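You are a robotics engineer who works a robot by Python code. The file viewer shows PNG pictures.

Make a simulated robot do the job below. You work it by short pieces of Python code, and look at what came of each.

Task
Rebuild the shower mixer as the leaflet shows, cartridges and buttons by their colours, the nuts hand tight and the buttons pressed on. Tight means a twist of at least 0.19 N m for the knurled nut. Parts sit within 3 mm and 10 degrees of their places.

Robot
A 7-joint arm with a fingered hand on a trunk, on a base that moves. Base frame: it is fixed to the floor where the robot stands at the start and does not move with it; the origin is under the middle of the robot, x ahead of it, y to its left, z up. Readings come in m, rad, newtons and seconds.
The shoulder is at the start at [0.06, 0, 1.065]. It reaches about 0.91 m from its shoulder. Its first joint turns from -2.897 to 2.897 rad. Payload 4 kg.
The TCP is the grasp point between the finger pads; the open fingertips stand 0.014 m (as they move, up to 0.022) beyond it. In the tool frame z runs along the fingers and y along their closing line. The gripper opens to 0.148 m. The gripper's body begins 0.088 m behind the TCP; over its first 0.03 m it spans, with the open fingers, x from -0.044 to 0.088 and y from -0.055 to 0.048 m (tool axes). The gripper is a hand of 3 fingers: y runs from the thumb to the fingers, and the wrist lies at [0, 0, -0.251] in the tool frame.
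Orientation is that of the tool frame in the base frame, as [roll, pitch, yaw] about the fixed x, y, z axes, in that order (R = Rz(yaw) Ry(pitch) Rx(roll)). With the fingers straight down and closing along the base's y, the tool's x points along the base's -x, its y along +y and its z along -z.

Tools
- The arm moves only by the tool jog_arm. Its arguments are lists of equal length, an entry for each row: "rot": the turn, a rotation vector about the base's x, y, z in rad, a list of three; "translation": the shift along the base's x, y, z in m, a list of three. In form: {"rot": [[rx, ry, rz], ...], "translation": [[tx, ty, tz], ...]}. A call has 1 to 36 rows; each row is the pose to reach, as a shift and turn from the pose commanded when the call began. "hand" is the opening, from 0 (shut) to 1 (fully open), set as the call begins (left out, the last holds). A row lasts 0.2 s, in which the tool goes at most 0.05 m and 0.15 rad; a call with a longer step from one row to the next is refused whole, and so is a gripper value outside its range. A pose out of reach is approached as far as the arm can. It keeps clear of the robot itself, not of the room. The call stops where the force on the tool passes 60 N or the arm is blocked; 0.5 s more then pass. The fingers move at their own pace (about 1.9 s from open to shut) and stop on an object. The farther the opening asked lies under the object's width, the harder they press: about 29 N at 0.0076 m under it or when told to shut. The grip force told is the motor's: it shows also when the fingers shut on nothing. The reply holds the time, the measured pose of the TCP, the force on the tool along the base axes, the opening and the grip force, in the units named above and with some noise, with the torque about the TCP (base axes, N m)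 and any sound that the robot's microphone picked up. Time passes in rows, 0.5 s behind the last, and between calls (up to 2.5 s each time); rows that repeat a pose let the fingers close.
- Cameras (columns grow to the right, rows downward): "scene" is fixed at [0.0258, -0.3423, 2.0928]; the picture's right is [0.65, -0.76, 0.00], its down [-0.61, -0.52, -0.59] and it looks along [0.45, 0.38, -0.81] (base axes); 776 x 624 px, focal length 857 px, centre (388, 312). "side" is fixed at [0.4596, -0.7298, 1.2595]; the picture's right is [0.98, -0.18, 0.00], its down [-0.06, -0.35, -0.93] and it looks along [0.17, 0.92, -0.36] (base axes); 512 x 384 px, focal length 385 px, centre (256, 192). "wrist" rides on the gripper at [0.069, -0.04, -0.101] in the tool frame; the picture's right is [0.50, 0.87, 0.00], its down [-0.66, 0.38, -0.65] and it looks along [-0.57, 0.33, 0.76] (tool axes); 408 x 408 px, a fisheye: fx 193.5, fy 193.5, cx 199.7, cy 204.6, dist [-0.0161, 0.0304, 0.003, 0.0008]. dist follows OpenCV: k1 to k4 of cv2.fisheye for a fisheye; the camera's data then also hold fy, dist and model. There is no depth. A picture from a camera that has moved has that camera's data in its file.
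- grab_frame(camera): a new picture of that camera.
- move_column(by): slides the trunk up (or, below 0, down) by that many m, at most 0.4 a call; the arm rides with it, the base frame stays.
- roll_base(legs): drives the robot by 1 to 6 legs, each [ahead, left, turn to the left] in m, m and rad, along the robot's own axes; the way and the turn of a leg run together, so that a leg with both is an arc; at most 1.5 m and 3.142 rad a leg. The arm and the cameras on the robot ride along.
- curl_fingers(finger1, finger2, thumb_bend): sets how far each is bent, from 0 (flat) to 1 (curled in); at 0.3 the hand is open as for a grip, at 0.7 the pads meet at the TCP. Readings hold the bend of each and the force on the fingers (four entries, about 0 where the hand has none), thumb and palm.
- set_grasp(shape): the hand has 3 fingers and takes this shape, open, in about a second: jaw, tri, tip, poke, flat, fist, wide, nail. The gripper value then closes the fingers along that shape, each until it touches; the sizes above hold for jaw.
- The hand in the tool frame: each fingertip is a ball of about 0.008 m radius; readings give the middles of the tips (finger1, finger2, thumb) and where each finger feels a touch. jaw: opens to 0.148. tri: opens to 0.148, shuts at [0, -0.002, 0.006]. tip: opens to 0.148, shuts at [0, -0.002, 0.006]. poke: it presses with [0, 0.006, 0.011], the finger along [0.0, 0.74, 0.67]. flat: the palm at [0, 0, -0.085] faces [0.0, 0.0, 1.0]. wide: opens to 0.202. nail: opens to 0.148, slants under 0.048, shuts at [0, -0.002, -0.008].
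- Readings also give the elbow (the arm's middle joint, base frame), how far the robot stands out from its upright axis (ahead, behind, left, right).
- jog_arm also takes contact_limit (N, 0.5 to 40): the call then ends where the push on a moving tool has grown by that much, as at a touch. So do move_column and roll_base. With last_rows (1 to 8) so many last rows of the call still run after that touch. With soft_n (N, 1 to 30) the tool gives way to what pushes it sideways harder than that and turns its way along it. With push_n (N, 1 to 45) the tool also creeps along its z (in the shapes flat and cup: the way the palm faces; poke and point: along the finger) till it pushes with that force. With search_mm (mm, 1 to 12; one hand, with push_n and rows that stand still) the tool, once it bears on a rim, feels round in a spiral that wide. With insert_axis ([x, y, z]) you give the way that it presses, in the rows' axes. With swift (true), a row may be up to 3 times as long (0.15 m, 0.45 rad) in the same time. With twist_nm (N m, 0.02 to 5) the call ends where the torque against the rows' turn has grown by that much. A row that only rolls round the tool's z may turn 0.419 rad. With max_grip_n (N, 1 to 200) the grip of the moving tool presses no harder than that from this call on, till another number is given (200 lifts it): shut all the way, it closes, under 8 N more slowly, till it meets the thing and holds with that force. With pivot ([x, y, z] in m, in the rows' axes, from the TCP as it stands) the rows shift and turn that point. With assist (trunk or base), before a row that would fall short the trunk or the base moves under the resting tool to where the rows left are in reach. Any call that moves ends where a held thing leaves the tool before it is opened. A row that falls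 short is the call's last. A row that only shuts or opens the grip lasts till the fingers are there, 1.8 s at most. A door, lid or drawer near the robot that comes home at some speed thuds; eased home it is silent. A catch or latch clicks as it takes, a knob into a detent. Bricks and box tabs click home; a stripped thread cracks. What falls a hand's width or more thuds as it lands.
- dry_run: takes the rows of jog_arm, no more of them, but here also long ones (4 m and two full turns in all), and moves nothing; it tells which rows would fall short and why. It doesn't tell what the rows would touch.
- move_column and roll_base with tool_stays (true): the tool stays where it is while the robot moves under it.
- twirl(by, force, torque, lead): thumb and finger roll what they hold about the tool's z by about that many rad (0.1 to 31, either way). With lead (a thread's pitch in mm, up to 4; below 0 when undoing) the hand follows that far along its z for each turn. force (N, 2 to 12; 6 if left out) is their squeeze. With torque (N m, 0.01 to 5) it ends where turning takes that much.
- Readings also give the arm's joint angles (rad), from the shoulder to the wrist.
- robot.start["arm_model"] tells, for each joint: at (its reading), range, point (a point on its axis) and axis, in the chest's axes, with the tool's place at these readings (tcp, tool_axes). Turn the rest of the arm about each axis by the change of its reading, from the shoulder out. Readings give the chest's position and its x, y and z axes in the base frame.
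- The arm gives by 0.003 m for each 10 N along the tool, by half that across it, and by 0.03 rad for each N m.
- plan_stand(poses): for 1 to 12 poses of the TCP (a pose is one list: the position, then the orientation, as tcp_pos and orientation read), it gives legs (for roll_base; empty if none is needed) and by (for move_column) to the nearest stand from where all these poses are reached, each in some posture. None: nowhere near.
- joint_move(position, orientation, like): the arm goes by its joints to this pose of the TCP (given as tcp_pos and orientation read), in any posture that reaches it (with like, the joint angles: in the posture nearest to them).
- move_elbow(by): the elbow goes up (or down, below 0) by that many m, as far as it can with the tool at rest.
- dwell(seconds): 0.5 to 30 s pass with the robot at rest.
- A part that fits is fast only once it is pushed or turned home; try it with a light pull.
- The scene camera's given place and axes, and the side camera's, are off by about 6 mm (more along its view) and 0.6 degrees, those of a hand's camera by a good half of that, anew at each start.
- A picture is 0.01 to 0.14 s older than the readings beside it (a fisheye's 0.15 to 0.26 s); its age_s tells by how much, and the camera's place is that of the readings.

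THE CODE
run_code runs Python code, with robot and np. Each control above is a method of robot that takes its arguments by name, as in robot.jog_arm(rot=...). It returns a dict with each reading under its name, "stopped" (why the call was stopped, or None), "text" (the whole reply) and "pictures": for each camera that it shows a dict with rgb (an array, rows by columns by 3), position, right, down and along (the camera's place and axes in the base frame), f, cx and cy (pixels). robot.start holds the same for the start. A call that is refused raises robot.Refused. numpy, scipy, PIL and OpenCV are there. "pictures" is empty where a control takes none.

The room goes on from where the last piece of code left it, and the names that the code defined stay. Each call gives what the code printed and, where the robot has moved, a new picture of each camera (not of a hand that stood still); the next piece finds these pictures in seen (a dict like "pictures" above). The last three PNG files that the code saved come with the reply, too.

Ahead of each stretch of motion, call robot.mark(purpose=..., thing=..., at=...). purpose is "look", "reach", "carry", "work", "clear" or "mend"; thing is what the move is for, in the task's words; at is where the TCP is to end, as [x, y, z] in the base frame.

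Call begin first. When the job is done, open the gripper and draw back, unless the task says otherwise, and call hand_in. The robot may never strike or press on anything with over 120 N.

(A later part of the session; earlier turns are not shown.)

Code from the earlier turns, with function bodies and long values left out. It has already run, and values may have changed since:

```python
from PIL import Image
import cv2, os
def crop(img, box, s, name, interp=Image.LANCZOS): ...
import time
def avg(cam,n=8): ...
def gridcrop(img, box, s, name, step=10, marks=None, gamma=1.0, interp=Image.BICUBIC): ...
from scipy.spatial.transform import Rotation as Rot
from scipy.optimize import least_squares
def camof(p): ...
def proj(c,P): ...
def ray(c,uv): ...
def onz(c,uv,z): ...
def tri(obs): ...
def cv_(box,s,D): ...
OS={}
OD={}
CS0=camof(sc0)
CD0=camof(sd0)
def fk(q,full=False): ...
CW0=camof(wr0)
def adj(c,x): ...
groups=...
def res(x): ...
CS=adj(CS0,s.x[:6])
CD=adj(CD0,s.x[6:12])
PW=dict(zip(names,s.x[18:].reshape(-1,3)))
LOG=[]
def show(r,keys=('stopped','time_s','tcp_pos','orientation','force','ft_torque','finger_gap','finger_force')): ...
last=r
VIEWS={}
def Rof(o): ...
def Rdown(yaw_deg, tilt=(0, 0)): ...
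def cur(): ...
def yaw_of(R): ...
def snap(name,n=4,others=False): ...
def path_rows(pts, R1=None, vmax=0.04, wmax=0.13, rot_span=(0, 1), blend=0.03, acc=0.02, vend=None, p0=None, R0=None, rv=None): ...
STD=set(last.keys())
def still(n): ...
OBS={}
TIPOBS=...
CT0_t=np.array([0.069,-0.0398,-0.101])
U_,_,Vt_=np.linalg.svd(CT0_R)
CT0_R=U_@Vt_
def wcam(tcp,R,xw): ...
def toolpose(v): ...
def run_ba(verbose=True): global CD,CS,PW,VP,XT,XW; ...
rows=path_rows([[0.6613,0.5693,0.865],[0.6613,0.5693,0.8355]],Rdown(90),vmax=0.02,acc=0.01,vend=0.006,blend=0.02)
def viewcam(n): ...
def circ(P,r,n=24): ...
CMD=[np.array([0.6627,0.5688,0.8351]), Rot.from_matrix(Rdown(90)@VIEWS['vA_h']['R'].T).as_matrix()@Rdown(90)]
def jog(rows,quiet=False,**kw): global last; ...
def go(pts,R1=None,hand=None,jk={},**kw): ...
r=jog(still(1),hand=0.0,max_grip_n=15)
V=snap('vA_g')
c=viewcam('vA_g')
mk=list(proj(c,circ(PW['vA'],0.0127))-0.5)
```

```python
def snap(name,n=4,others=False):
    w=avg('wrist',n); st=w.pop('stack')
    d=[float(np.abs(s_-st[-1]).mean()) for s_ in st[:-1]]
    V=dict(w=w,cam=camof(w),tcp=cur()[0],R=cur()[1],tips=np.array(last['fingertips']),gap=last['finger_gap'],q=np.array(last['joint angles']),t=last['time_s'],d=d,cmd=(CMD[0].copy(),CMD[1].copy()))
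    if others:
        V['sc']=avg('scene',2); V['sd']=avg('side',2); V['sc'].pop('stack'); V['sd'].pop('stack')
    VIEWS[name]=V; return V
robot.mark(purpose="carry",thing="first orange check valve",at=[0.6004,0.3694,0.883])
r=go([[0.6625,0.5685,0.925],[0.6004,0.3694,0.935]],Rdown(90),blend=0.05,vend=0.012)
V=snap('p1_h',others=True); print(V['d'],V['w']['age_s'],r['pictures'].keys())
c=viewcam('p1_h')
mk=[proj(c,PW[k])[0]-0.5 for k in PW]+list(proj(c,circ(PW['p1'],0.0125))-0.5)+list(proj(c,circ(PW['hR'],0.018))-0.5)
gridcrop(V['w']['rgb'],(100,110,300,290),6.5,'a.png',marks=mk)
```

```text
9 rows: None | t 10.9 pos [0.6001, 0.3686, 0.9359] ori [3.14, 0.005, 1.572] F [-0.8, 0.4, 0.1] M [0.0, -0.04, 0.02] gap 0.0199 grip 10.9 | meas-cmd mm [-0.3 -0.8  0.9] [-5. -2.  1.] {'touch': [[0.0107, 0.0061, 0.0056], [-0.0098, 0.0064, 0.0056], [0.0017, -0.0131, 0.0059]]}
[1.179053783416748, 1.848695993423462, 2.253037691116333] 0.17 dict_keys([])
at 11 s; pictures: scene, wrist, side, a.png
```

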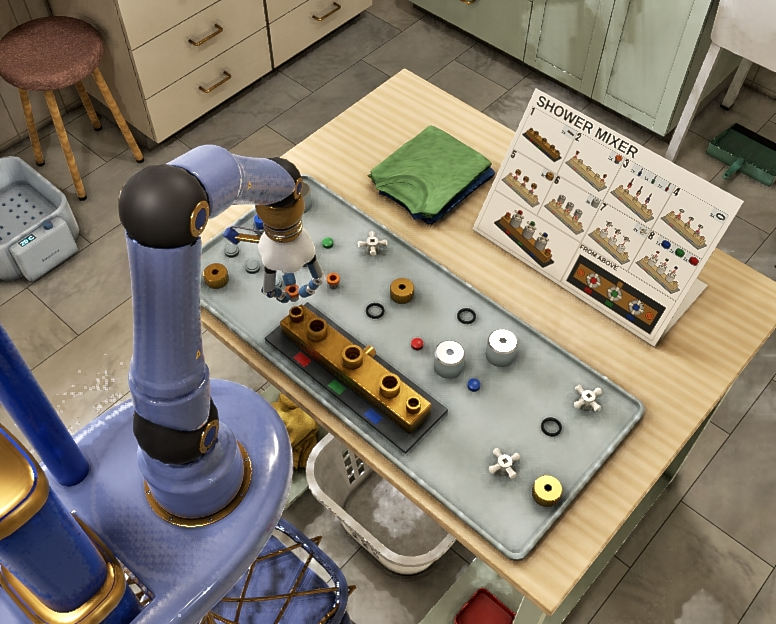

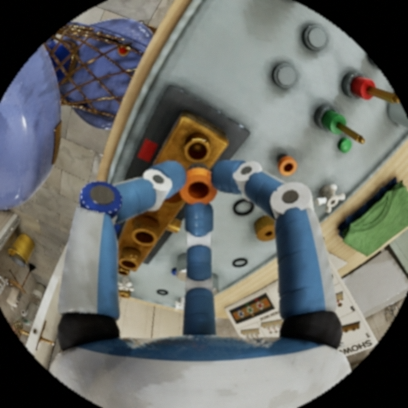

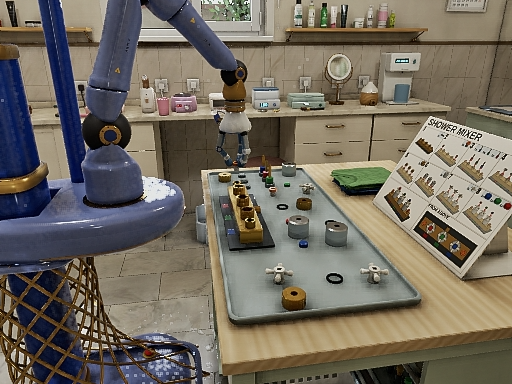

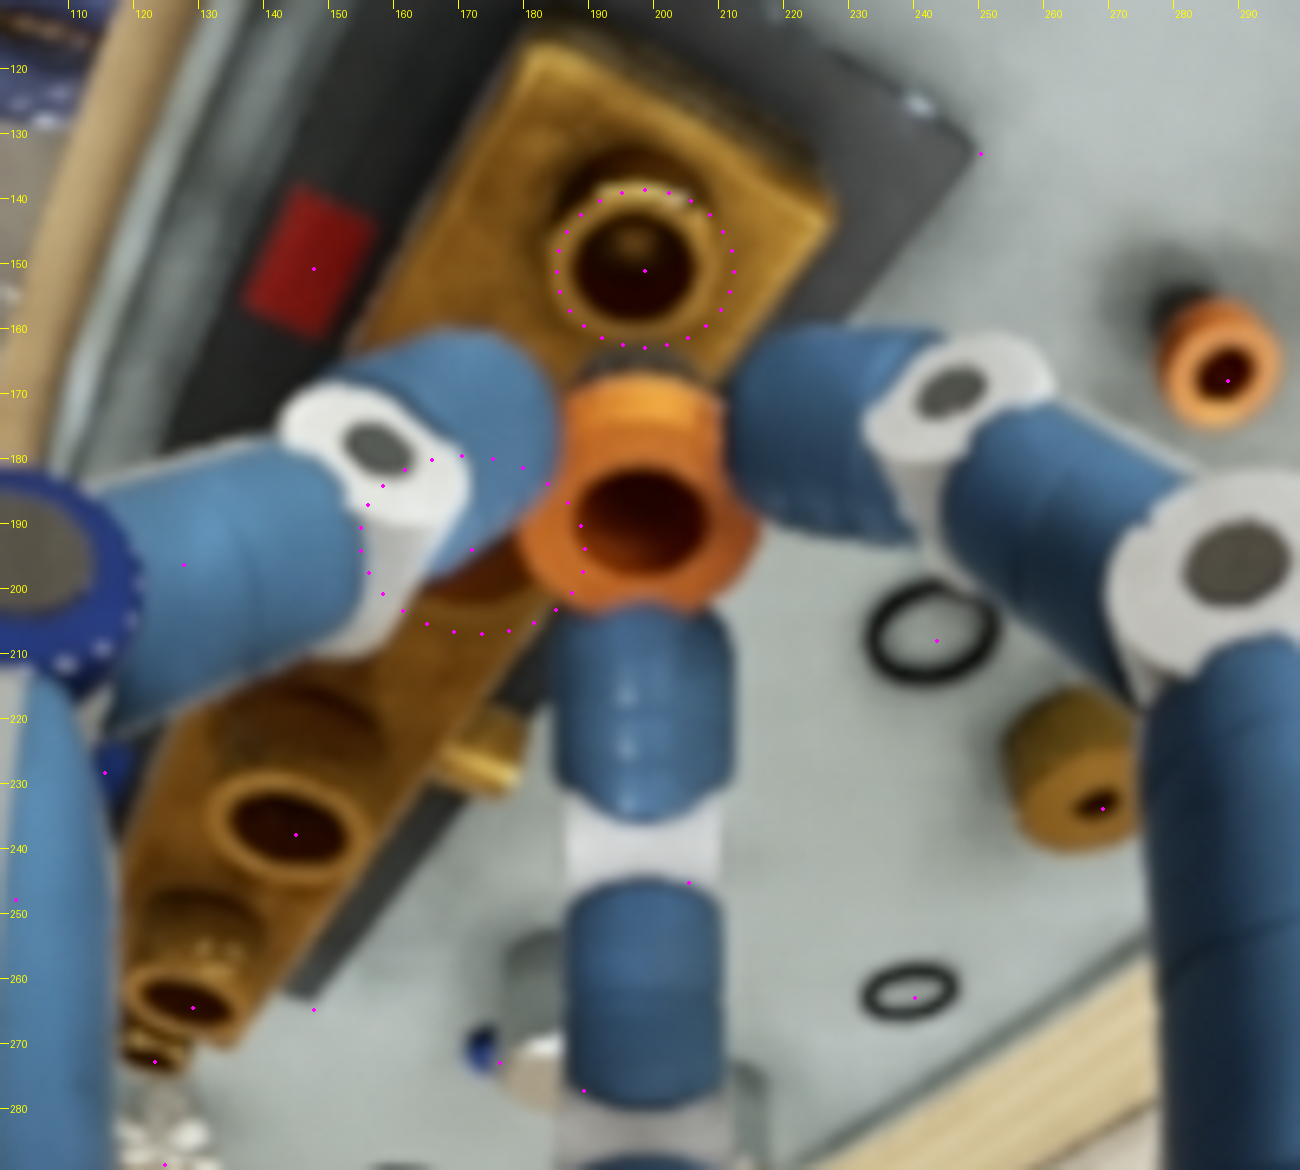

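```python
def shift(a,b,box):
    A=cv2.cvtColor(a[box[1]:box[3],box[0]:box[2]].astype(np.float32),cv2.COLOR_RGB2GRAY); B=cv2.cvtColor(b[box[1]:box[3],box[0]:box[2]].astype(np.float32),cv2.COLOR_RGB2GRAY)
    M=np.eye(2,3,dtype=np.float32)
    _,M=cv2.findTransformECC(A,B,M,cv2.MOTION_TRANSLATION,(3,50,1e-5),None,3); return M[:,2]
V=VIEWS['p1_h']
for i in range(4):
    p=robot.grab_frame(camera='wrist')['pictures']['wrist']
    print(p['age_s'],p['position'],p['along'],shift(V['w']['rgb'],p['rgb'],(170,105,235,158)),shift(V['w']['rgb'],p['rgb'],(150,165,250,215)),p['rgb'].mean())
print(V['cam']['t'],seen['wrist']['position'],seen['wrist']['age_s'],shift(V['w']['rgb'],seen['wrist']['rgb'],(170,105,235,158)))
```

```text
0.17 [0.5593 0.4395 1.0345] [ 0.3302 -0.5695 -0.7528] [-0.0042 -0.0014] [ 0.0028 -0.0026] 101.85182582019736
0.17 [0.5593 0.4395 1.0345] [ 0.3302 -0.5695 -0.7528] [ 0.002  -0.0004] [0.0013 0.0013] 111.82685145136486
0.17 [0.5593 0.4395 1.0345] [ 0.3302 -0.5695 -0.7528] [ 0.0051 -0.0003] [-0.0022  0.0003] 117.11275511021402
0.17 [0.5593 0.4395 1.0345] [ 0.3302 -0.5695 -0.7528] [ 0.0089 -0.0066] [ 0.0001 -0.0003] 102.52125784954505
[0.5593 0.4395 1.0345] [0.5593 0.4395 1.0345] 0.17 [-0.0029  0.0016]
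at 11 s; pictures: none, as the robot has not moved
```

```python
from scipy.ndimage import map_coordinates, gaussian_filter
def chan(img,kind):
    f=img.astype(np.float32)
    if kind=='lum': return f.mean(2)
    if kind=='r': return f[...,0]
    if kind=='rb': return f[...,0]-f[...,2]
    if kind=='rg': return f[...,0]-f[...,1]
    if kind=='gr': return f[...,1]-0.5*(f[...,0]+f[...,2])
    if kind=='br': return f[...,2]-f[...,0]
def fitcirc(img,c,P,rad,pol=1,kind='lum',win=3.0,fixr=False,arc=None,n=48,it=3,ming=3):
    # pol=+1: brighter outside. Fits a level circle at height P[2]. arc=(az0,az1) deg in base frame
    G=chan(img,kind); P=np.array(P,float).copy()
    a=np.linspace(0,2*np.pi,n,endpoint=False) if arc is None else np.concatenate([np.radians(np.linspace(a0,a1,max(4,int(n*(a1-a0)/360)))) for a0,a1 in np.reshape(arc,(-1,2))])
    U=np.c_[np.cos(a),np.sin(a),0*a]; T=np.c_[-np.sin(a),np.cos(a),0*a]
    for k in range(it):
        q=proj(c,P+rad*U); tq=proj(c,P+rad*U+1e-4*T)-q; nq=np.c_[tq[:,1],-tq[:,0]]; nq/=np.linalg.norm(nq,axis=1)[:,None]
        nq*=np.sign(np.sum(nq*(proj(c,P+(rad+1e-4)*U)-q),1))[:,None]
        w=win if k==0 else min(win,1.8)
        s=np.arange(-w,w+0.01,0.1)
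        def samp(o):
            X=q[:,None,:]+nq[:,None,:]*(s+o)[None,:,None]-0.5
            return map_coordinates(G,[X[...,1],X[...,0]],order=3,mode='nearest')
        g=pol*(samp(0.5)-samp(-0.5)); j=g.argmax(1); gm=g.max(1)
        ok=(gm>ming)&(j>0)&(j<len(s)-1)
        if ok.sum()<6: return None
        E=q+nq*s[j][:,None]; W=np.minimum(gm/np.median(gm[ok]),1)*ok
        def res(x):
            r_=rad if fixr else x[2]
            return W*np.sum((proj(c,np.r_[x[:2],P[2]]+r_*U)-E)*nq,1)
        so=least_squares(res,np.r_[P[:2],rad],loss='cauchy',f_scale=0.3,x_scale=1e-3)
        P[:2]=so.x[:2]; rad=rad if fixr else so.x[2]
    return dict(P=P,r=rad,uv=proj(c,P)[0],E=E[ok],n=int(ok.sum()),rms=float(np.median(np.abs(so.fun[ok]))))
FEAT={'p':(0.0087,1,'r'),'h':(0.013,1,'r'),'n':(0.0062,1,'r'),'v':(0.0066,1,'r'),'r':(0.0168,1,'lum'),'s':(0.0062,1,'lum')}
def measure(n,keys,win=3.0,store=True,**kw):
    c=viewcam(n); out=[]
    for k in keys:
        rad,pol,kind=FEAT[k[0]]
        f=fitcirc(VIEWS[n]['w']['f32'],c,PW[k],rad,pol,kind,win=win,**kw)
        if f is None: print(n,k,'none'); continue
        print(n,k,'d mm',np.round((f['P']-PW[k])[:2]*1000,1),'r',round(f['r']*1000,1),'n',f['n'],'res',round(f['rms'],2),'uv',np.round(f['uv'],1))
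        if store: OBS.setdefault(n,{})[k]=f['uv']
        out+=list(f['E']-0.5)
    return out
mk=measure('p1_h',['p1','hG','hB','vB','r1','r2','nB'])
measure('vA_h',['vA','nA','r1']); measure('vA_d',['vA','nA','r1','vB'])
OBS['p1_h'].update(cv_((100,110),6.5,dict(mR=(310,263))))
f=fitcirc(VIEWS['p1_h']['w']['f32'],wcam(np.zeros(3),Rdown(90),XW),[0,0,-0.003],0.0066,1,'r'); print('held',f['P'],f['r'],f['uv'])
HELD=[(0.003,f['uv'],0.0012)]   # tool z of a circle on the grasp axis, its pixel, sd of z
def extra(P,vp,xw):
    out=[]; c=wcam(np.zeros(3),np.eye(3),xw)
    for z,uv,sz in HELD:
        p=onz(c,uv,z); e=p[:2]; dirv=np.array([-0.866,0.5])
        out.append(('held',np.array([e@dirv/np.hypot(0.0004,0.75*sz),e@[0.5,0.866]/0.0004])))
    return out
s=run_ba()
for k in ['vA','vB','nA','p1','p2','hR','hG','hB','r1','cR','tipR']: print(k,PW[k])
t,R=VP['p1_h']; print('port in tool',R.T@(PW['p1']-t),'tcp est',t)
gridcrop(VIEWS['p1_h']['w']['rgb'],(100,110,300,290),5,'a.png',marks=mk)
```

```text
p1_h p1 d mm [-1.6 -0.4] r 8.7 n 48 res 0.09 uv [197.6 151.3]
p1_h hG d mm [-1.8  0.7] r 12.1 n 48 res 0.09 uv [144.4 237.7]
p1_h hB d mm [-2.1  1.4] r 11.4 n 48 res 0.1 uv [128.8 264.4]
p1_h vB d mm [-1.5  0.8] r 6.1 n 48 res 0.02 uv [288.5 167.7]
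p1_h r1 d mm [-1.9  1.1] r 17.2 n 48 res 0.15 uv [243.6 207.7]
p1_h r2 d mm [-3.4  1.5] r 17.8 n 48 res 0.31 uv [240.1 262.9]
p1_h nB d mm [-2.7  0.5] r 5.5 n 48 res 0.08 uv [268.8 233.8]
vA_h vA d mm [0.  0.2] r 6.6 n 48 res 0.01 uv [212.4 148.5]
vA_h nA d mm [-0.2 -0.1] r 6.2 n 48 res 0.09 uv [133.9 107. ]
vA_h r1 d mm [ 0.  -0.5] r 18.0 n 48 res 0.31 uv [164.1 274.2]
vA_d vA d mm [-1.2 -0.2] r 6.6 n 48 res 0.08 uv [197.2 188.5]
vA_d nA d mm [-0.7 -0.5] r 6.4 n 48 res 0.01 uv [ 86.4 135.1]
vA_d r1 d mm [-2.3  2.8] r 18.7 n 48 res 0.28 uv [154.6 300.1]
vA_d vB d mm [-2.  2.] r 5.6 n 48 res 0.13 uv [170.9 294.8]
held [ 0.0002 -0.0007 -0.003 ] 0.006818657520857946 [198.5752 190.5582]
rms 0.4940219414770076 XW [-0.003   0.0019  0.0026 -0.007  -0.0012  0.0008] g [0.0005 0.0018 0.0017] xt [ 0.003  -0.0017]
view corr (mm, mrad) {'v0': [-0.3, 0.1, -0.0, 0.8, -0.0, -0.9], 'vA_h': [-0.3, -0.2, -0.3, 0.5, 0.7, 0.1], 'p1_h': [0.2, -0.1, 0.2, -0.3, -0.2, 0.3], 'vA_d': [0.4, 0.3, 0.2, -0.3, -0.1, 0.2]}
big: [('v0:hG', [-0.5, -2.2]), ('vA_h:pc2', [0.2, 3.4])]
vA [0.6609 0.5692 0.8319]
vB [0.7178 0.3947 0.832 ]
nA [0.5821 0.5718 0.831 ]
p1 [0.5992 0.369  0.8711]
p2 [0.5941 0.0948 0.871 ]
hR [0.5982 0.3168 0.8769]
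hG [0.5967 0.2318 0.8769]
hB [0.5953 0.1466 0.8769]
r1 [0.7249 0.2955 0.8095]
cR [0.7278 0.5396 0.8416]
tipR [0.7276 0.5394 0.8861]
port in tool [-0.0007 -0.0007  0.063 ] tcp est [0.5997 0.37   0.9341]
at 11 s; pictures: a.png
```

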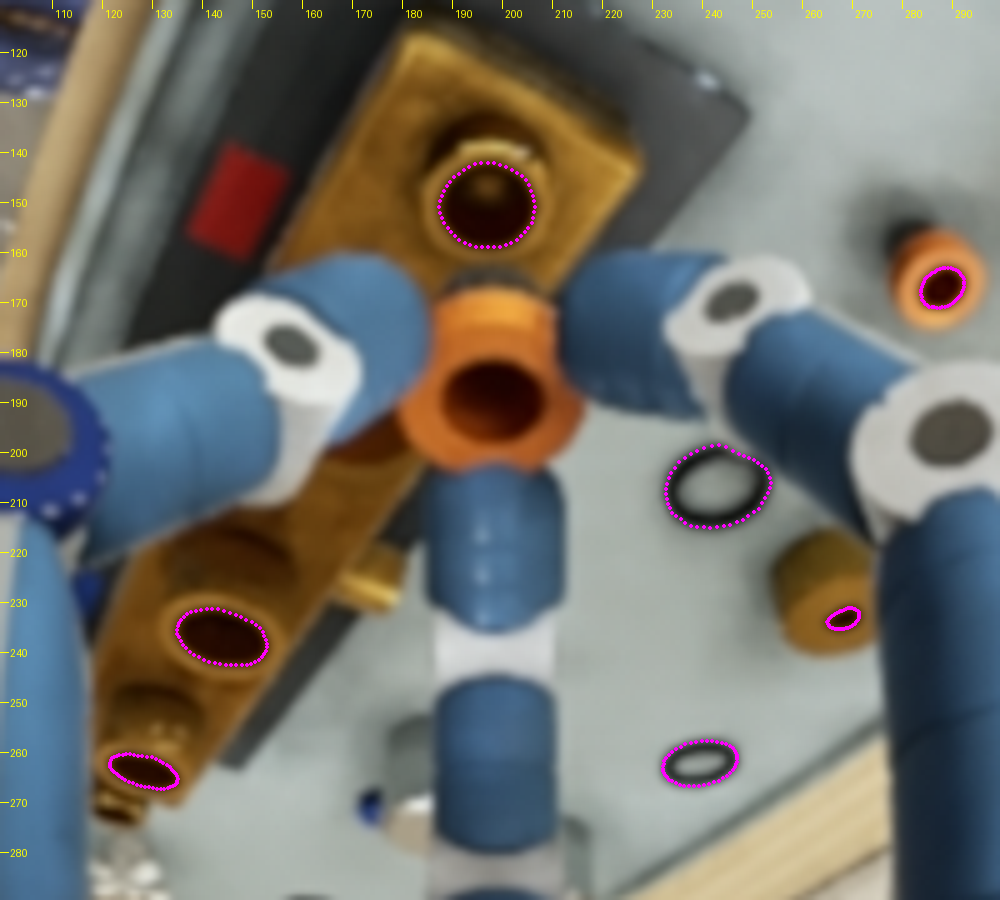

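```python
for n,v in VIEWS.items():
    t2,R2=toolpose(v); print(n,'cam-implied tcp',t2,'reading',v['tcp'],'diff',np.round((t2-v['tcp'])*1000,1),np.round(Rot.from_matrix(R2@v['R'].T).as_rotvec()*1000,1),'cam in tool',v['R'].T@(v['cam']['t']-v['tcp']))
    P,Rt=fk(v['q']); print('    fk',P+[0.2107,0.2448,1.0658]-v['tcp'],np.round(Rot.from_matrix(Rt@v['R'].T).as_rotvec()*1000,1))
```

```text
v0 cam-implied tcp [0.3278 0.6173 1.112 ] reading [0.3276 0.6155 1.1131] diff [ 0.2  1.8 -1.1] [-4.3 -0.6  0.7] cam in tool [ 0.0689 -0.0376 -0.1   ]
    fk [-0.001  -0.0015  0.0017] [-2.8 -1.3  0.5]
vA_h cam-implied tcp [0.6521 0.5609 0.895 ] reading [0.6516 0.5605 0.8954] diff [ 0.5  0.4 -0.4] [-1.6  0.1  1.1] cam in tool [ 0.0695 -0.0394 -0.1005]
    fk [ 0.0001 -0.0008  0.0008] [-2.   1.7  2.8]
vA_d cam-implied tcp [0.6622 0.5678 0.8344] reading [0.6624 0.568  0.8362] diff [-0.2 -0.2 -1.8] [ 0.9 -1.6 -0.4] cam in tool [ 0.0688 -0.0402 -0.0992]
    fk [-0.0009 -0.0006  0.0002] [0.5 0.2 1.4]
vA_g cam-implied tcp [0.6622 0.568  0.8347] reading [0.6625 0.5681 0.8365] diff [-0.3 -0.1 -1.8] [ 1.4 -1.  -0.2] cam in tool [ 0.0688 -0.0402 -0.0992]
    fk [-0.0006 -0.0004  0.0009] [ 1.7 -0.2  1.4]
p1_h cam-implied tcp [0.5995 0.3701 0.9339] reading [0.6001 0.3686 0.9359] diff [-0.6  1.5 -2. ] [ 0.9 -1.8 -0.1] cam in tool [ 0.0705 -0.0406 -0.099 ]
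    fk [0.0002 0.0005 0.0017] [ 0.3 -1.4  0.8]
at 11 s; pictures: none, as the robot has not moved
```

```python
r=go([[0.5999,0.3686,0.905],[0.5999,0.3686,0.879]],Rdown(90),vmax=0.005,acc=0.005,vend=0.002,blend=0.01,jk=dict(contact_limit=5))
print(r['text'])
V=snap('p1_in',others=True); print(toolpose(V)[0])
def trio(n,P,w=70,mk=None,name='a.png'):
    V=VIEWS[n]; c=viewcam(n); u=proj(c,P)[0].astype(int)
    a=gridcrop(V['w']['rgb'],(u[0]-w,u[1]-w,u[0]+w,u[1]+w),700/(2*w),None,marks=mk)
    ims=[a]
    if 'sc' in V:
        u=proj(CS,P)[0].astype(int); ims.append(gridcrop(V['sc']['rgb'],(u[0]-35,u[1]-35,u[0]+35,u[1]+35),5,None,step=0))
        u=proj(CD,P)[0].astype(int); ims.append(gridcrop(V['sd']['rgb'],(u[0]-25,u[1]-25,u[0]+25,u[1]+25),7,None,step=0))
    im=Image.new('RGB',(1050 if len(ims)>1 else 700,700)); im.paste(a,(0,0))
    if len(ims)>1: im.paste(ims[1],(700,0)); im.paste(ims[2],(700,350))
    im.save(name)
trio('p1_in',PW['p1'])
```

```text
13 rows: stopped in row 13: the force on the tool changed by as much as was asked; the commanded pose now lies on the row's line, as far along as the tool got | t 14.2 pos [0.5984, 0.3674, 0.8834] ori [-3.138, -0.002, 1.573] F [-0.2, -0.1, 2.7] M [0.05, 0.01, 0.0] gap 0.02 grip 13.9 | meas-cmd mm [0. 0. 0.] [0. 0. 0.] {'touch': [[0.0099, 0.0062, 0.0056], [-0.0117, 0.0066, 0.0049], [0.0011, -0.0128, 0.0061]], 'stopped in row 13': "the force on the tool changed by as much as was asked; the commanded pose now lies on the row's line, as far along as the tool got"}
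time_s: 14.2
tcp_pos: [0.5984, 0.3674, 0.8834]
orientation: [-3.138, -0.002, 1.573]
force: [-0.2, -0.1, 2.7]
ft_torque: [0.05, 0.01, 0.0]
finger_gap: 0.02
finger_force: 13.9
shape: jaw
bend: [0.65, 0.65, 0.64]
finger forces: [14.4, 11.0, 0.0, 0.0, 14.9, 0.0]
fingertips: [[0.0155, 0.0096, 0.0066], [-0.0153, 0.0081, 0.005], [-0.0004, -0.0176, 0.0066]]
touch: [[0.0099, 0.0062, 0.0056], [-0.0117, 0.0066, 0.0049], [0.0011, -0.0128, 0.0061]]
joint angles: [-0.304, 0.302, 0.059, 2.222, -0.026, 0.621, 0.379]
elbow: [0.3989, 0.2883, 1.3756]
joints allow a turn about the tool's z of: [3.665, -4.363]
trunk travel left (down, up): [-0.5, 0.09]
robot x, y, heading: [0.2131, 0.2445, 0.001]
stands out: [0.445, 0.309, 0.33, 0.286]
chest position: [0.2106, 0.2447, 1.0658]
chest axes: [[1.0, -0.0006, 0.0], [0.0006, 1.0, -0.0001], [0.0, 0.0001, 1.0]]
stopped in row 13: the force on the tool changed by as much as was asked; the commanded pose now lies on the row's line, as far along as the tool got
[0.5998 0.368  0.8806]
at 14 s; pictures: scene, wrist, side, a.png
```

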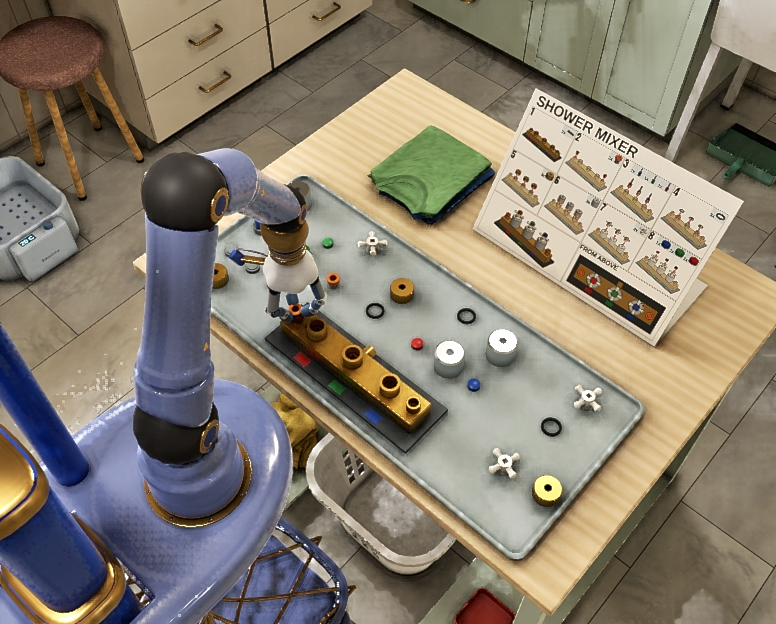

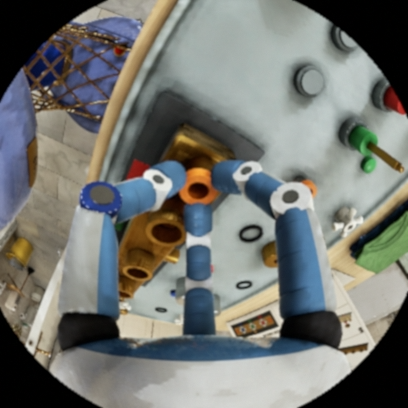

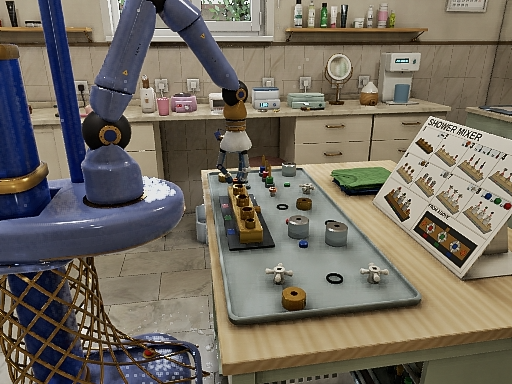

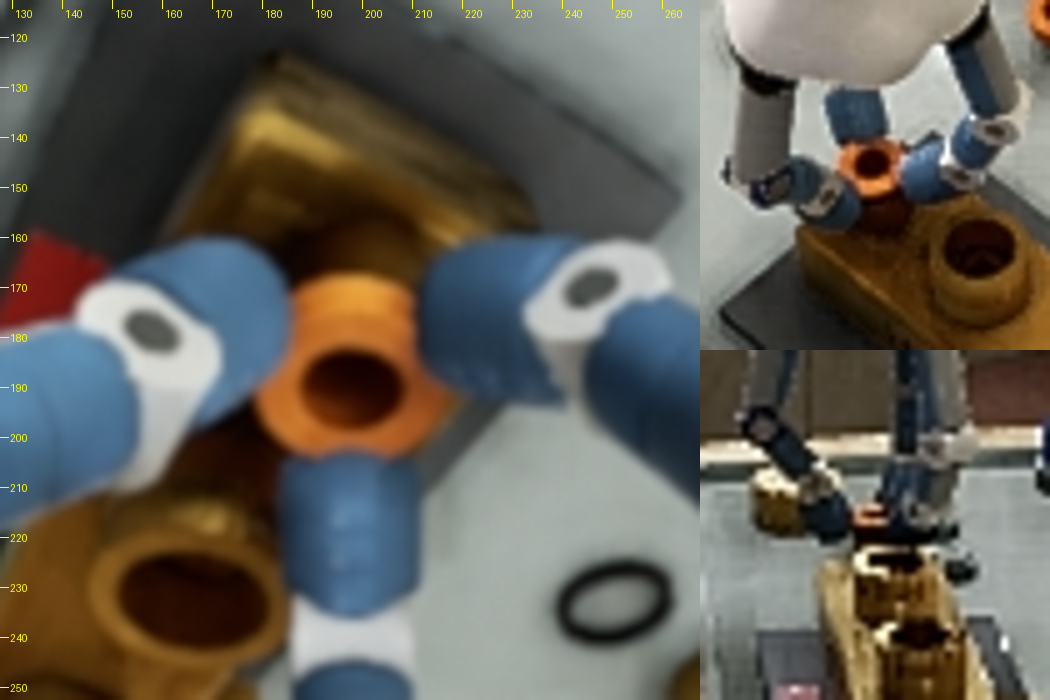

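```python
robot.mark(purpose="work",thing="first orange check valve",at=[0.5992,0.369,0.881])
r=jog(still(4),push_n=12); print(r['text'])
V=snap('p1_push'); print(toolpose(V)[0])
f=fitcirc(V['w']['f32'],wcam(np.zeros(3),Rdown(90),XW),[0,0,-0.003],0.0066,1,'r'); print('held',f['P'],f['r'],f['uv'])
f=fitcirc(VIEWS['p1_in']['w']['f32'],wcam(np.zeros(3),Rdown(90),XW),[0,0,-0.003],0.0066,1,'r'); print('held',f['P'],f['r'],f['uv'])
measure('p1_in',['hR','hG','r1']); _=measure('p1_push',['hR','hG','r1'],store=False)
```

```text
4 rows: None | t 15.2 pos [0.5991, 0.3692, 0.8806] ori [-3.138, -0.002, 1.573] F [-0.5, 0.0, 11.3] M [0.03, 0.05, 0.01] gap 0.0205 grip 14.9 | meas-cmd mm [0.7 1.8 3.4] [0. 0. 0.] {'mean force': [-0.37, -0.74, 8.16], 'touch': [[0.0107, 0.0061, 0.0059], [-0.011, 0.0061, 0.0054], [0.0006, -0.0133, 0.0064]]}
time_s: 15.2
tcp_pos: [0.5991, 0.3692, 0.8806]
orientation: [-3.138, -0.002, 1.573]
force: [-0.5, 0.0, 11.3]
mean force: [-0.37, -0.74, 8.16]
ft_torque: [0.03, 0.05, 0.01]
finger_gap: 0.0205
finger_force: 14.9
shape: jaw
bend: [0.65, 0.66, 0.64]
finger forces: [16.9, 12.9, 0.0, 0.1, 18.0, 0.1]
fingertips: [[0.0155, 0.0096, 0.0066], [-0.0153, 0.0081, 0.005], [-0.0004, -0.0173, 0.0058]]
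touch: [[0.0107, 0.0061, 0.0059], [-0.011, 0.0061, 0.0054], [0.0006, -0.0133, 0.0064]]
joint angles: [-0.304, 0.307, 0.059, 2.222, -0.026, 0.618, 0.379]
elbow: [0.3987, 0.2863, 1.3773]
joints allow a turn about the tool's z of: [3.665, -4.363]
trunk travel left (down, up): [-0.5, 0.09]
robot x, y, heading: [0.2131, 0.2445, 0.001]
stands out: [0.445, 0.309, 0.33, 0.286]
chest position: [0.2102, 0.2445, 1.0659]
chest axes: [[1.0, -0.0007, 0.0005], [0.0007, 1.0, 0.0001], [-0.0005, -0.0001, 1.0]]
[0.5995 0.3684 0.8804]
held [ 0.0006 -0.0015 -0.003 ] 0.00679165340874917 [198.3868 192.216 ]
held [ 0.0001 -0.0007 -0.003 ] 0.006727660785582205 [198.3316 191.131 ]
p1_in hR d mm [ 1.  -0.7] r 12.6 n 48 res 0.08 uv [166.6 233.8]
p1_in hG d mm [ 0.8 -0.6] r 11.9 n 48 res 0.14 uv [137.4 273.6]
p1_in r1 d mm [ 0.9 -0.3] r 17.9 n 48 res 0.18 uv [251. 234.]
p1_push hR d mm [ 0.8 -1.8] r 12.7 n 48 res 0.07 uv [166. 235.]
p1_push hG d mm [ 0.6 -2.5] r 12.0 n 48 res 0.1 uv [137.  274.6]
p1_push r1 d mm [ 1.2 -0.8] r 18.2 n 48 res 0.29 uv [251.  234.8]
at 15 s; pictures: scene, wrist, side
```

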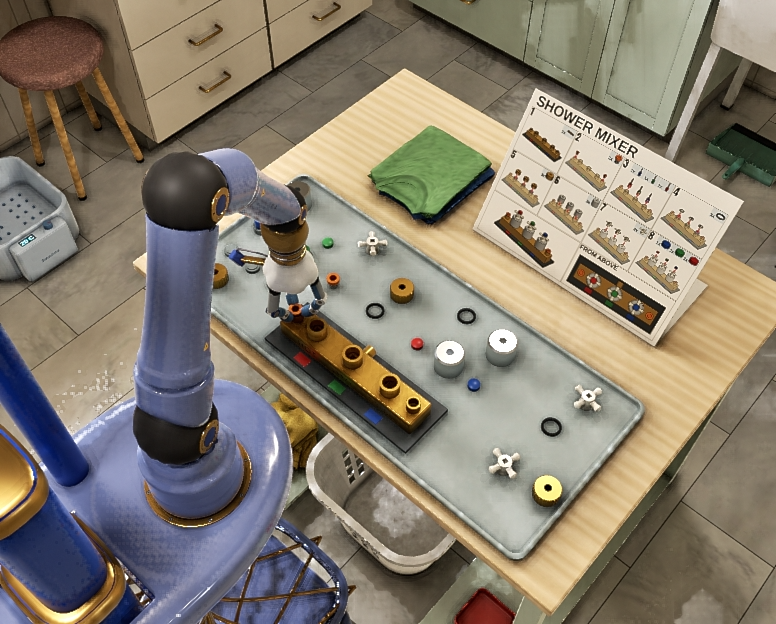

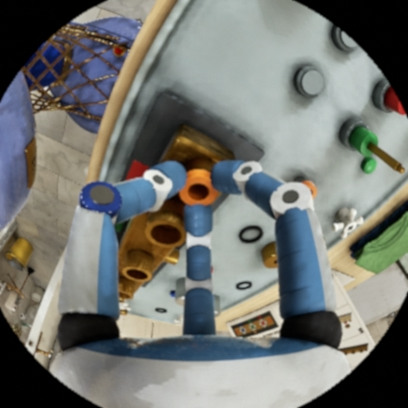

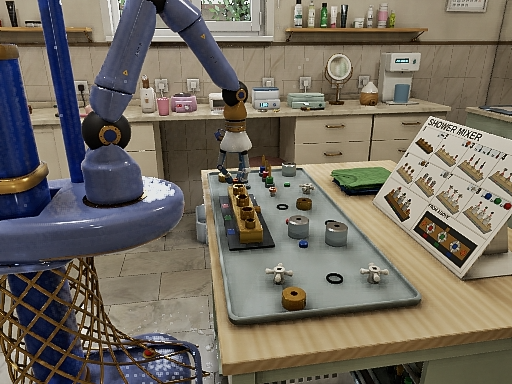

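```python
def estpose():
    p=last['pictures'].get('wrist') if last.get('pictures') else None
    return cur()
def jog(rows,quiet=False,**kw):
    global last
    p0,R0=CMD[0].copy(),CMD[1].copy()
    r=robot.jog_arm(**rows,**kw); last=r; LOG.append({k:v for k,v in r.items() if k!='pictures'})
    T=np.array(rows['translation'],float); W=np.array(rows['rot'],float)
    if r['stopped'] is None: i=len(T)-1; t,w=T[i],W[i]
    else:
        import re
        m=re.search(r'row (\d+)',str(r['stopped'])); i=int(m.group(1))-1 if m else len(T)-1
        TT=np.vstack([[0,0,0],T[:i+1]]); WW=np.vstack([[0,0,0],W[:i+1]])
        u=np.linspace(0,i+1,40*(i+1)+1); Ti=np.c_[[np.interp(u,np.arange(i+2),TT[:,j]) for j in range(3)]].T; Wi=np.c_[[np.interp(u,np.arange(i+2),WW[:,j]) for j in range(3)]].T
        pm,Rm=cur(); pm=pm+[0,0,-0.0008]
        e=np.linalg.norm(p0+Ti-pm,axis=1)**2+(0.1*(Rot.from_rotvec(Wi)*Rot.from_matrix(R0@Rm.T)).magnitude())**2
        j=len(e)-1-np.argmin(e[::-1]); t,w=Ti[j],Wi[j]
    CMD[0]=p0+t; CMD[1]=Rot.from_rotvec(w).as_matrix()@R0
    if 'push_n' in kw: CMD[0][2]=r['tcp_pos'][2]-0.0005-0.0003*r['force'][2]
    if 'search_mm' in kw or 'soft_n' in kw: CMD[0][:2]=cur()[0][:2]
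    if not quiet:
        print(len(T),'rows:',(r['stopped'] or 'ok')[:60],'| t',r['time_s'],'pos',r['tcp_pos'],'ori',r['orientation'],'F',r['force'],'M',r['ft_torque'],'gap',r['finger_gap'],'grip',r['finger_force'],'| meas-cmd mm',np.round((cur()[0]-CMD[0])*1000,1),np.round(Rot.from_matrix(cur()[1]@CMD[1].T).as_rotvec()*1000,0), {k:v for k,v in r.items() if k not in STD and not k.startswith(('joints allow','stopped in'))})
    return r
def go(pts,R1=None,hand=None,jk={},pre=None,settle=0.25,**kw):
    p0=CMD[0].copy(); rows0=[]
    if pre is not None:   # leading rows (shifts), e.g. while the fingers open
        rows0=[list(map(float,x)) for x in pre]; 
    ps=p0+(np.array(rows0[-1]) if rows0 else 0)
    rows=path_rows(pts,R1,p0=ps,R0=CMD[1].copy(),**kw)
    T=(np.array(rows['translation'])+(ps-p0)); W=np.array(rows['rot'])
    if settle and len(T)>1:   # ease out: one short last step
        T=np.vstack([T[:-1],T[-1]-settle*(T[-1]-T[-2]),T[-1]]); W=np.vstack([W,W[-1]])
    rows=dict(translation=rows0+T.tolist(),rot=[[0,0,0]]*len(rows0)+W.tolist())
    k=dict(jk)
    if hand is not None: k['hand']=hand
    return jog(rows,**k)
CMD[0]=np.array([0.5999,0.3686,0.8777]); CMD[1]=Rdown(90)
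robot.mark(purpose="reach",thing="second orange check valve",at=[0.718,0.3945,0.8355])
P=PW['vB'][:2]+[0.0006,-0.0002]
r=go([[0.5999,0.3686,0.915],[*P,0.905],[*P,0.8357]],Rdown(90),hand=0.255,pre=[[0,0,0.002],[0,0,0.003]],blend=0.035,vmax=0.035,acc=0.012,vend=0.01)
V=snap('vB_d',others=True); print(toolpose(V)[0])
mk=measure('vB_d',['vB'])
f=fitcirc(V['w']['f32'],wcam(np.zeros(3),Rdown(90),XW),[0,0,-0.003],0.0066,1,'r'); print('held',f['P'],f['r'],f['uv'])
trio('vB_d',PW['vB'],mk=mk)
```

```text
12 rows: ok | t 17.9 pos [0.7195, 0.3944, 0.8356] ori [-3.136, -0.001, 1.573] F [0.2, 0.8, 0.3] M [-0.01, -0.04, -0.01] gap 0.037 grip 0.0 | meas-cmd mm [ 1.1 -0.1 -0.1] [1. 6. 2.] {}
[0.7179 0.3948 0.8359]
vB_d vB d mm [ 0.4 -0.7] r 6.7 n 48 res 0.1 uv [198.6 190.5]
held [-0.     -0.0002 -0.003 ] 0.006619529599125603 [198.5629 190.4782]
at 18 s; pictures: scene, wrist, side, a.png
```

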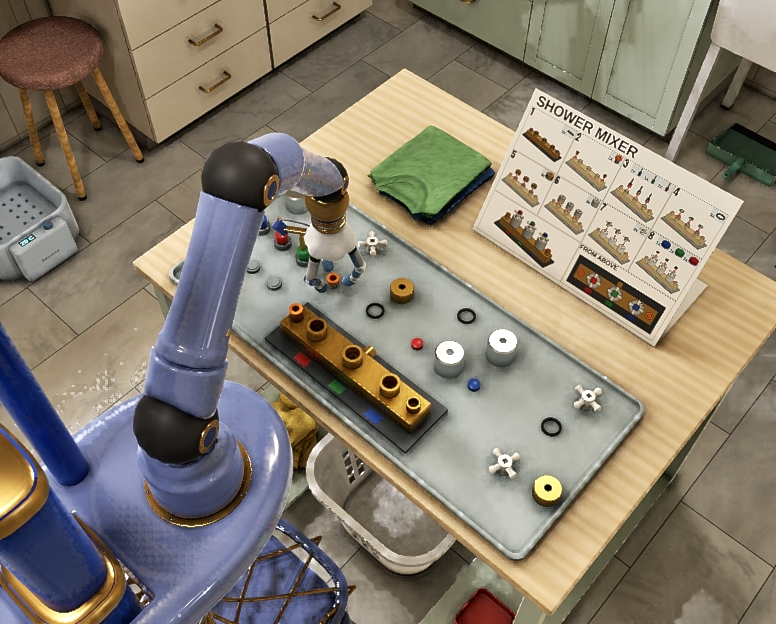

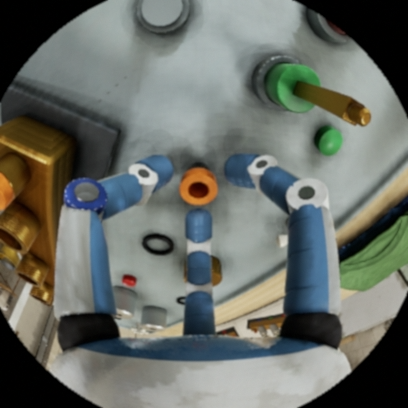

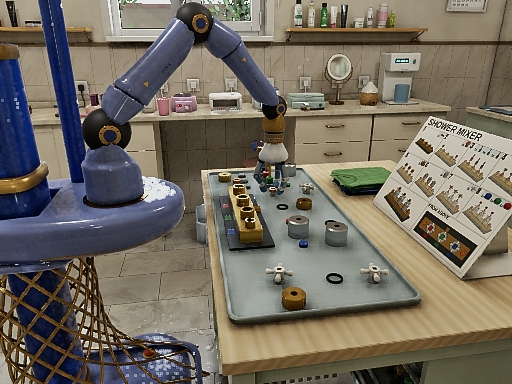

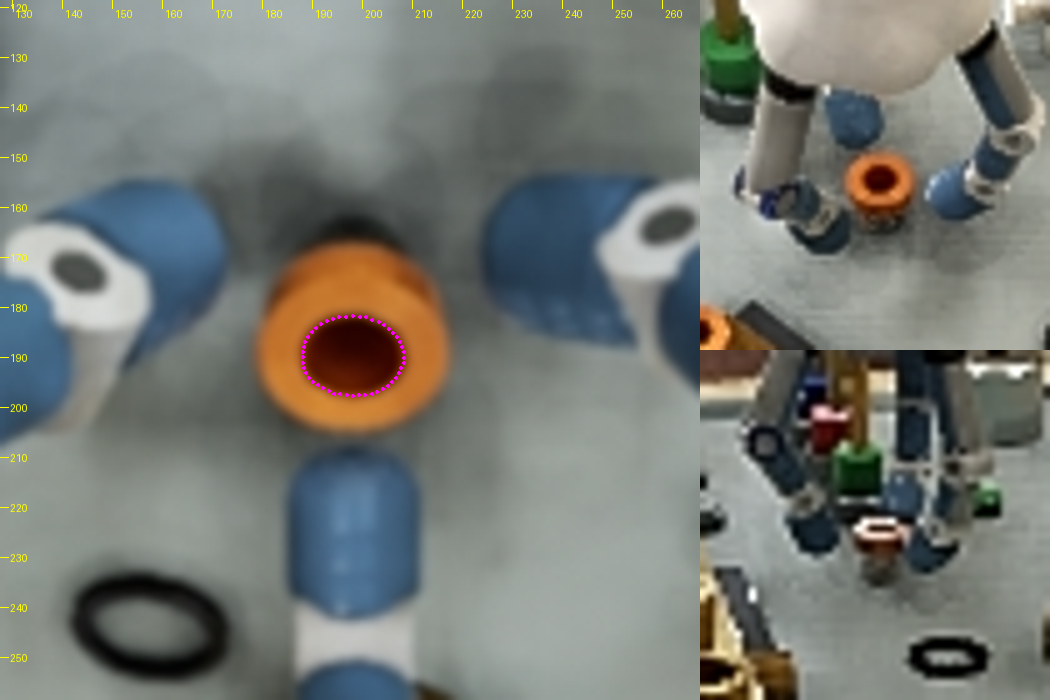

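```python
r=jog(still(1),hand=0.0,max_grip_n=15)
assert 0.017<r['finger_gap']<0.026
robot.mark(purpose="carry",thing="second orange check valve",at=[0.5945,0.0948,0.882])
P=PW['p2'][:2]+[0.0006,-0.0003]
r=go([[0.7184,0.3945,0.925],[*P,0.93]],Rdown(90),blend=0.06,vmax=0.045,vend=0.015)
V=snap('p2_h',others=True); print(toolpose(V)[0])
mk=measure('p2_h',['p2','r3'])
f=fitcirc(V['w']['f32'],wcam(np.zeros(3),Rdown(90),XW),[0,0,-0.003],0.0066,1,'r'); print('held',f['P'],f['r'],f['uv'])
c=viewcam('p2_h')
gridcrop(V['w']['rgb'],(40,20,360,320),4,'a.png',marks=mk+[proj(c,PW[k])[0]-0.5 for k in PW])
```

```text
1 rows: ok | t 19.3 pos [0.7195, 0.3945, 0.8355] ori [-3.138, -0.001, 1.573] F [0.0, -0.3, -0.3] M [0.02, 0.04, 0.02] gap 0.0211 grip 14.8 | meas-cmd mm [ 1.1 -0.  -0.2] [1. 4. 2.] {'mean force': [-0.11, 0.1, 0.19], 'touch': [[0.0109, 0.0061, 0.0063], [-0.0096, 0.0063, 0.0055], [0.0009, -0.0122, 0.0047]]}
12 rows: ok | t 22.1 pos [0.5931, 0.0937, 0.931] ori [-3.138, -0.002, 1.573] F [-0.5, 0.5, -0.3] M [-0.02, -0.03, 0.03] gap 0.0211 grip 15.0 | meas-cmd mm [-1.6 -0.8  1. ] [2. 4. 2.] {'touch': [[0.0126, 0.0054, 0.0056], [-0.0098, 0.0063, 0.005], [0.002, -0.0128, 0.0043]]}
[0.5941 0.0926 0.9299]
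p2_h p2 d mm [ 1.8 -2.8] r 8.8 n 48 res 0.07 uv [200.2 154.6]
p2_h r3 d mm [ 0.4 -4.2] r 18.7 n 38 res 0.1 uv [216.2 251. ]
held [ 0.0002 -0.0002 -0.003 ] 0.006820900638594088 [198.8242 190.6376]
at 22 s; pictures: scene, wrist, side, a.png
```

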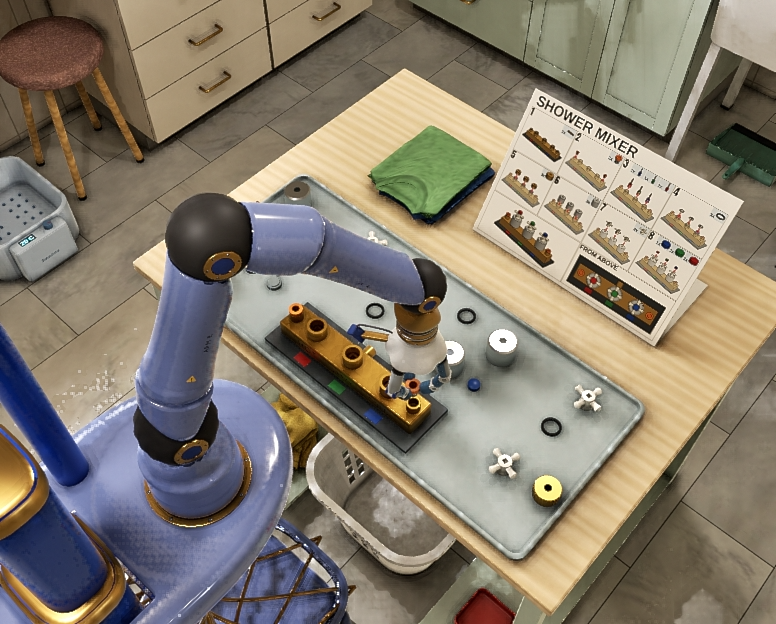

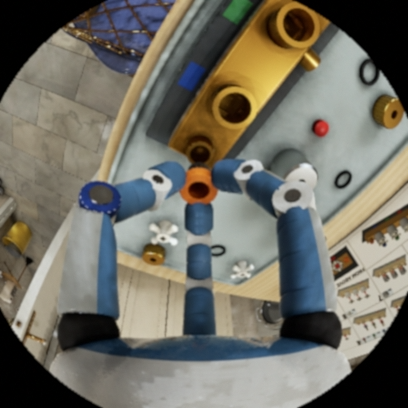

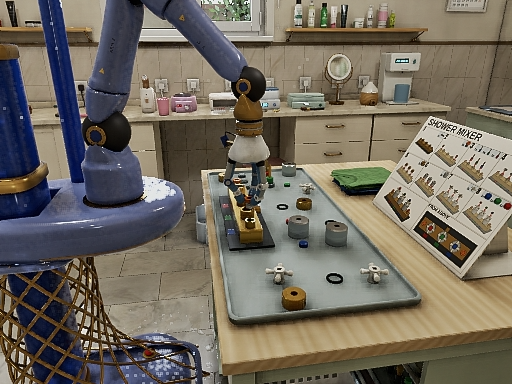

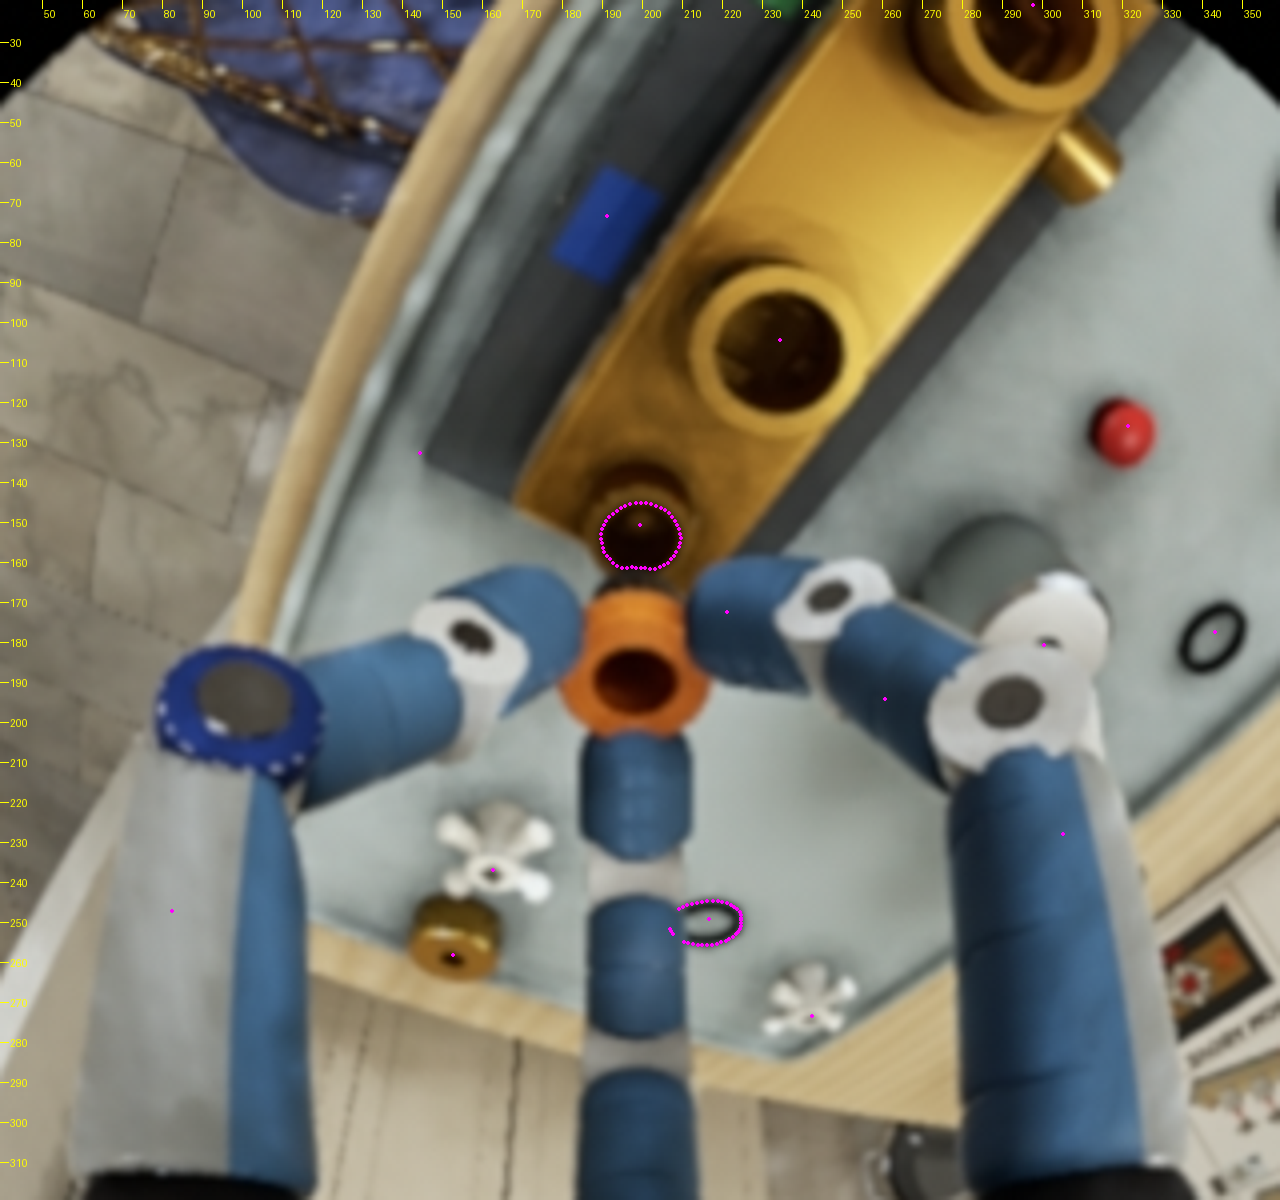

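```python
mk=measure('p2_h',['hB','hG','r2','nB','nC'],win=5)
OBS['p2_h'].update(cv_((40,20),4,dict(mB=(606,225),h3=(492,874))))
del OBS['vA_h']['pc2']
measure('vB_d',['r1'])
def toolpose(v):
    R2=v['cam']['R']@CT0_R.T; t2=v['cam']['t']-R2@CT0_t
    t=0.55*t2+0.45*(v['tcp']+[0,0,-0.0012])
    R=Rot.from_rotvec(0.3*Rot.from_matrix(v['R']@R2.T).as_rotvec()).as_matrix()@R2
    return t,R
import inspect
HELD.append((0.0035,f['uv'],0.001))
t0=time.time(); s=run_ba(); print(time.time()-t0)
for k in ['p1','p2','hR','hG','hB','r1','cR','tipR']: print(k,PW[k])
def rel(n,k,ztop=None):
    t,R=VP[n]; c=viewcam(n); P=onz(c,OBS[n][k],PW[k][2]); print(n,k,'seen at',P,'tcp',t,'cmd',VIEWS[n]['cmd'][0],'offset mm',np.round((P-t)[:2]*1000,1),'tilt mrad',np.round(R[:2,2]*1000,1)); return (P-t)[:2]
rel('p2_h','p2')
```

```text
p2_h hB d mm [ 1.7 -2.3] r 12.7 n 48 res 0.08 uv [235.1 108.4]
p2_h hG d mm [ 2.4 -1.7] r 12.8 n 48 res 0.08 uv [299.3  25.1]
p2_h r2 d mm [ 2.7 -2.8] r 17.9 n 48 res 0.19 uv [343.2 179.9]
p2_h nB d mm [ 3.6 -1.9] r 5.6 n 48 res 0.07 uv [394.3 114.6]
p2_h nC d mm [ 1.3 -4.4] r 5.4 n 48 res 0.01 uv [153.1 260. ]
vB_d r1 d mm [ 0.5 -1.8] r 18.8 n 46 res 0.3 uv [158.3 245.3]
rms 0.44390903519515146 XW [-0.0029  0.0017  0.0029 -0.0059 -0.0017 -0.0015] g [ 0.0011 -0.0007  0.0027] xt [ 0.0031 -0.0014]
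view corr (mm, mrad) {'v0': [-0.4, 0.0, 0.1, 0.3, -0.0, -1.5], 'vA_h': [-0.0, -0.3, 0.0, 0.3, 0.4, -0.1], 'p1_h': [0.3, -0.2, 0.4, -0.4, -0.3, 0.2], 'vA_d': [0.4, 0.2, 0.1, -0.2, -0.1, 0.1], 'p1_in': [0.0, 0.0, -0.1, 0.0, -0.0, 0.0], 'vB_d': [-0.2, -0.0, -0.1, 0.1, 0.0, -0.0], 'p2_h': [-0.1, 0.3, -0.3, 0.0, -0.1, 1.4]}
big: [('v0:hG', [-0.9, -2.0])]
12.541478395462036
p1 [0.5995 0.3682 0.8711]
p2 [0.5949 0.0933 0.871 ]
hR [0.5986 0.3158 0.877 ]
hG [0.5974 0.2307 0.877 ]
hB [0.5959 0.1453 0.877 ]
r1 [0.7256 0.2948 0.809 ]
cR [0.7281 0.5394 0.841 ]
tipR [0.7279 0.5393 0.8856]
p2_h p2 seen at [0.595  0.0932 0.871 ] tcp [0.5935 0.0934 0.9295] cmd [0.5947 0.0945 0.93  ] offset mm [ 1.5 -0.2] tilt mrad [-3.2  1.9]
at 22 s; pictures: none, as the robot has not moved
```

```python
r=go([[0.5960,0.0942,0.908],[0.5960,0.0942,0.878]],Rdown(90),vmax=0.005,acc=0.005,vend=0.003,blend=0.01,settle=0,jk=dict(contact_limit=6))
V=snap('p2_in',others=True); print(toolpose(V)[0],CMD[0])
f=fitcirc(V['w']['f32'],wcam(np.zeros(3),Rdown(90),XW),[0,0,-0.003],0.0066,1,'r'); print('held',f['P'],f['r'],f['uv'])
measure('p2_in',['hB','r2'])
trio('p2_in',PW['p2'])
gridcrop(VIEWS['vB_d']['w']['rgb'],(245,45,385,160),9,'b.png',gamma=0.8)
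gridcrop(VIEWS['p1_h']['w']['rgb'],(300,60,408,165),10,'c.png',gamma=0.8)
```

```text
11 rows: stopped in row 11: the force on the tool changed by as much  | t 25.1 pos [0.5957, 0.0948, 0.8817] ori [-3.138, -0.002, 1.573] F [-1.2, 0.0, 2.8] M [0.02, 0.01, -0.02] gap 0.0213 grip 15.4 | meas-cmd mm [-0.3  0.6  0.8] [2. 4. 2.] {'touch': [[0.0114, 0.0051, 0.0057], [-0.0105, 0.0057, 0.0046], [0.0011, -0.013, 0.0045]]}
[0.5956 0.0948 0.8804] [0.596  0.0942 0.8809]
held [ 0.0002 -0.0002 -0.003 ] 0.0067648268936978066 [198.8779 191.1573]
p2_in hB d mm [0.3 1.9] r 12.8 n 47 res 0.07 uv [247.9 125.3]
p2_in r2 d mm [0.4 2.4] r 18.4 n 48 res 0.2 uv [360.  198.1]
at 25 s; pictures: scene, wrist, side, a.png, b.png, c.png
```

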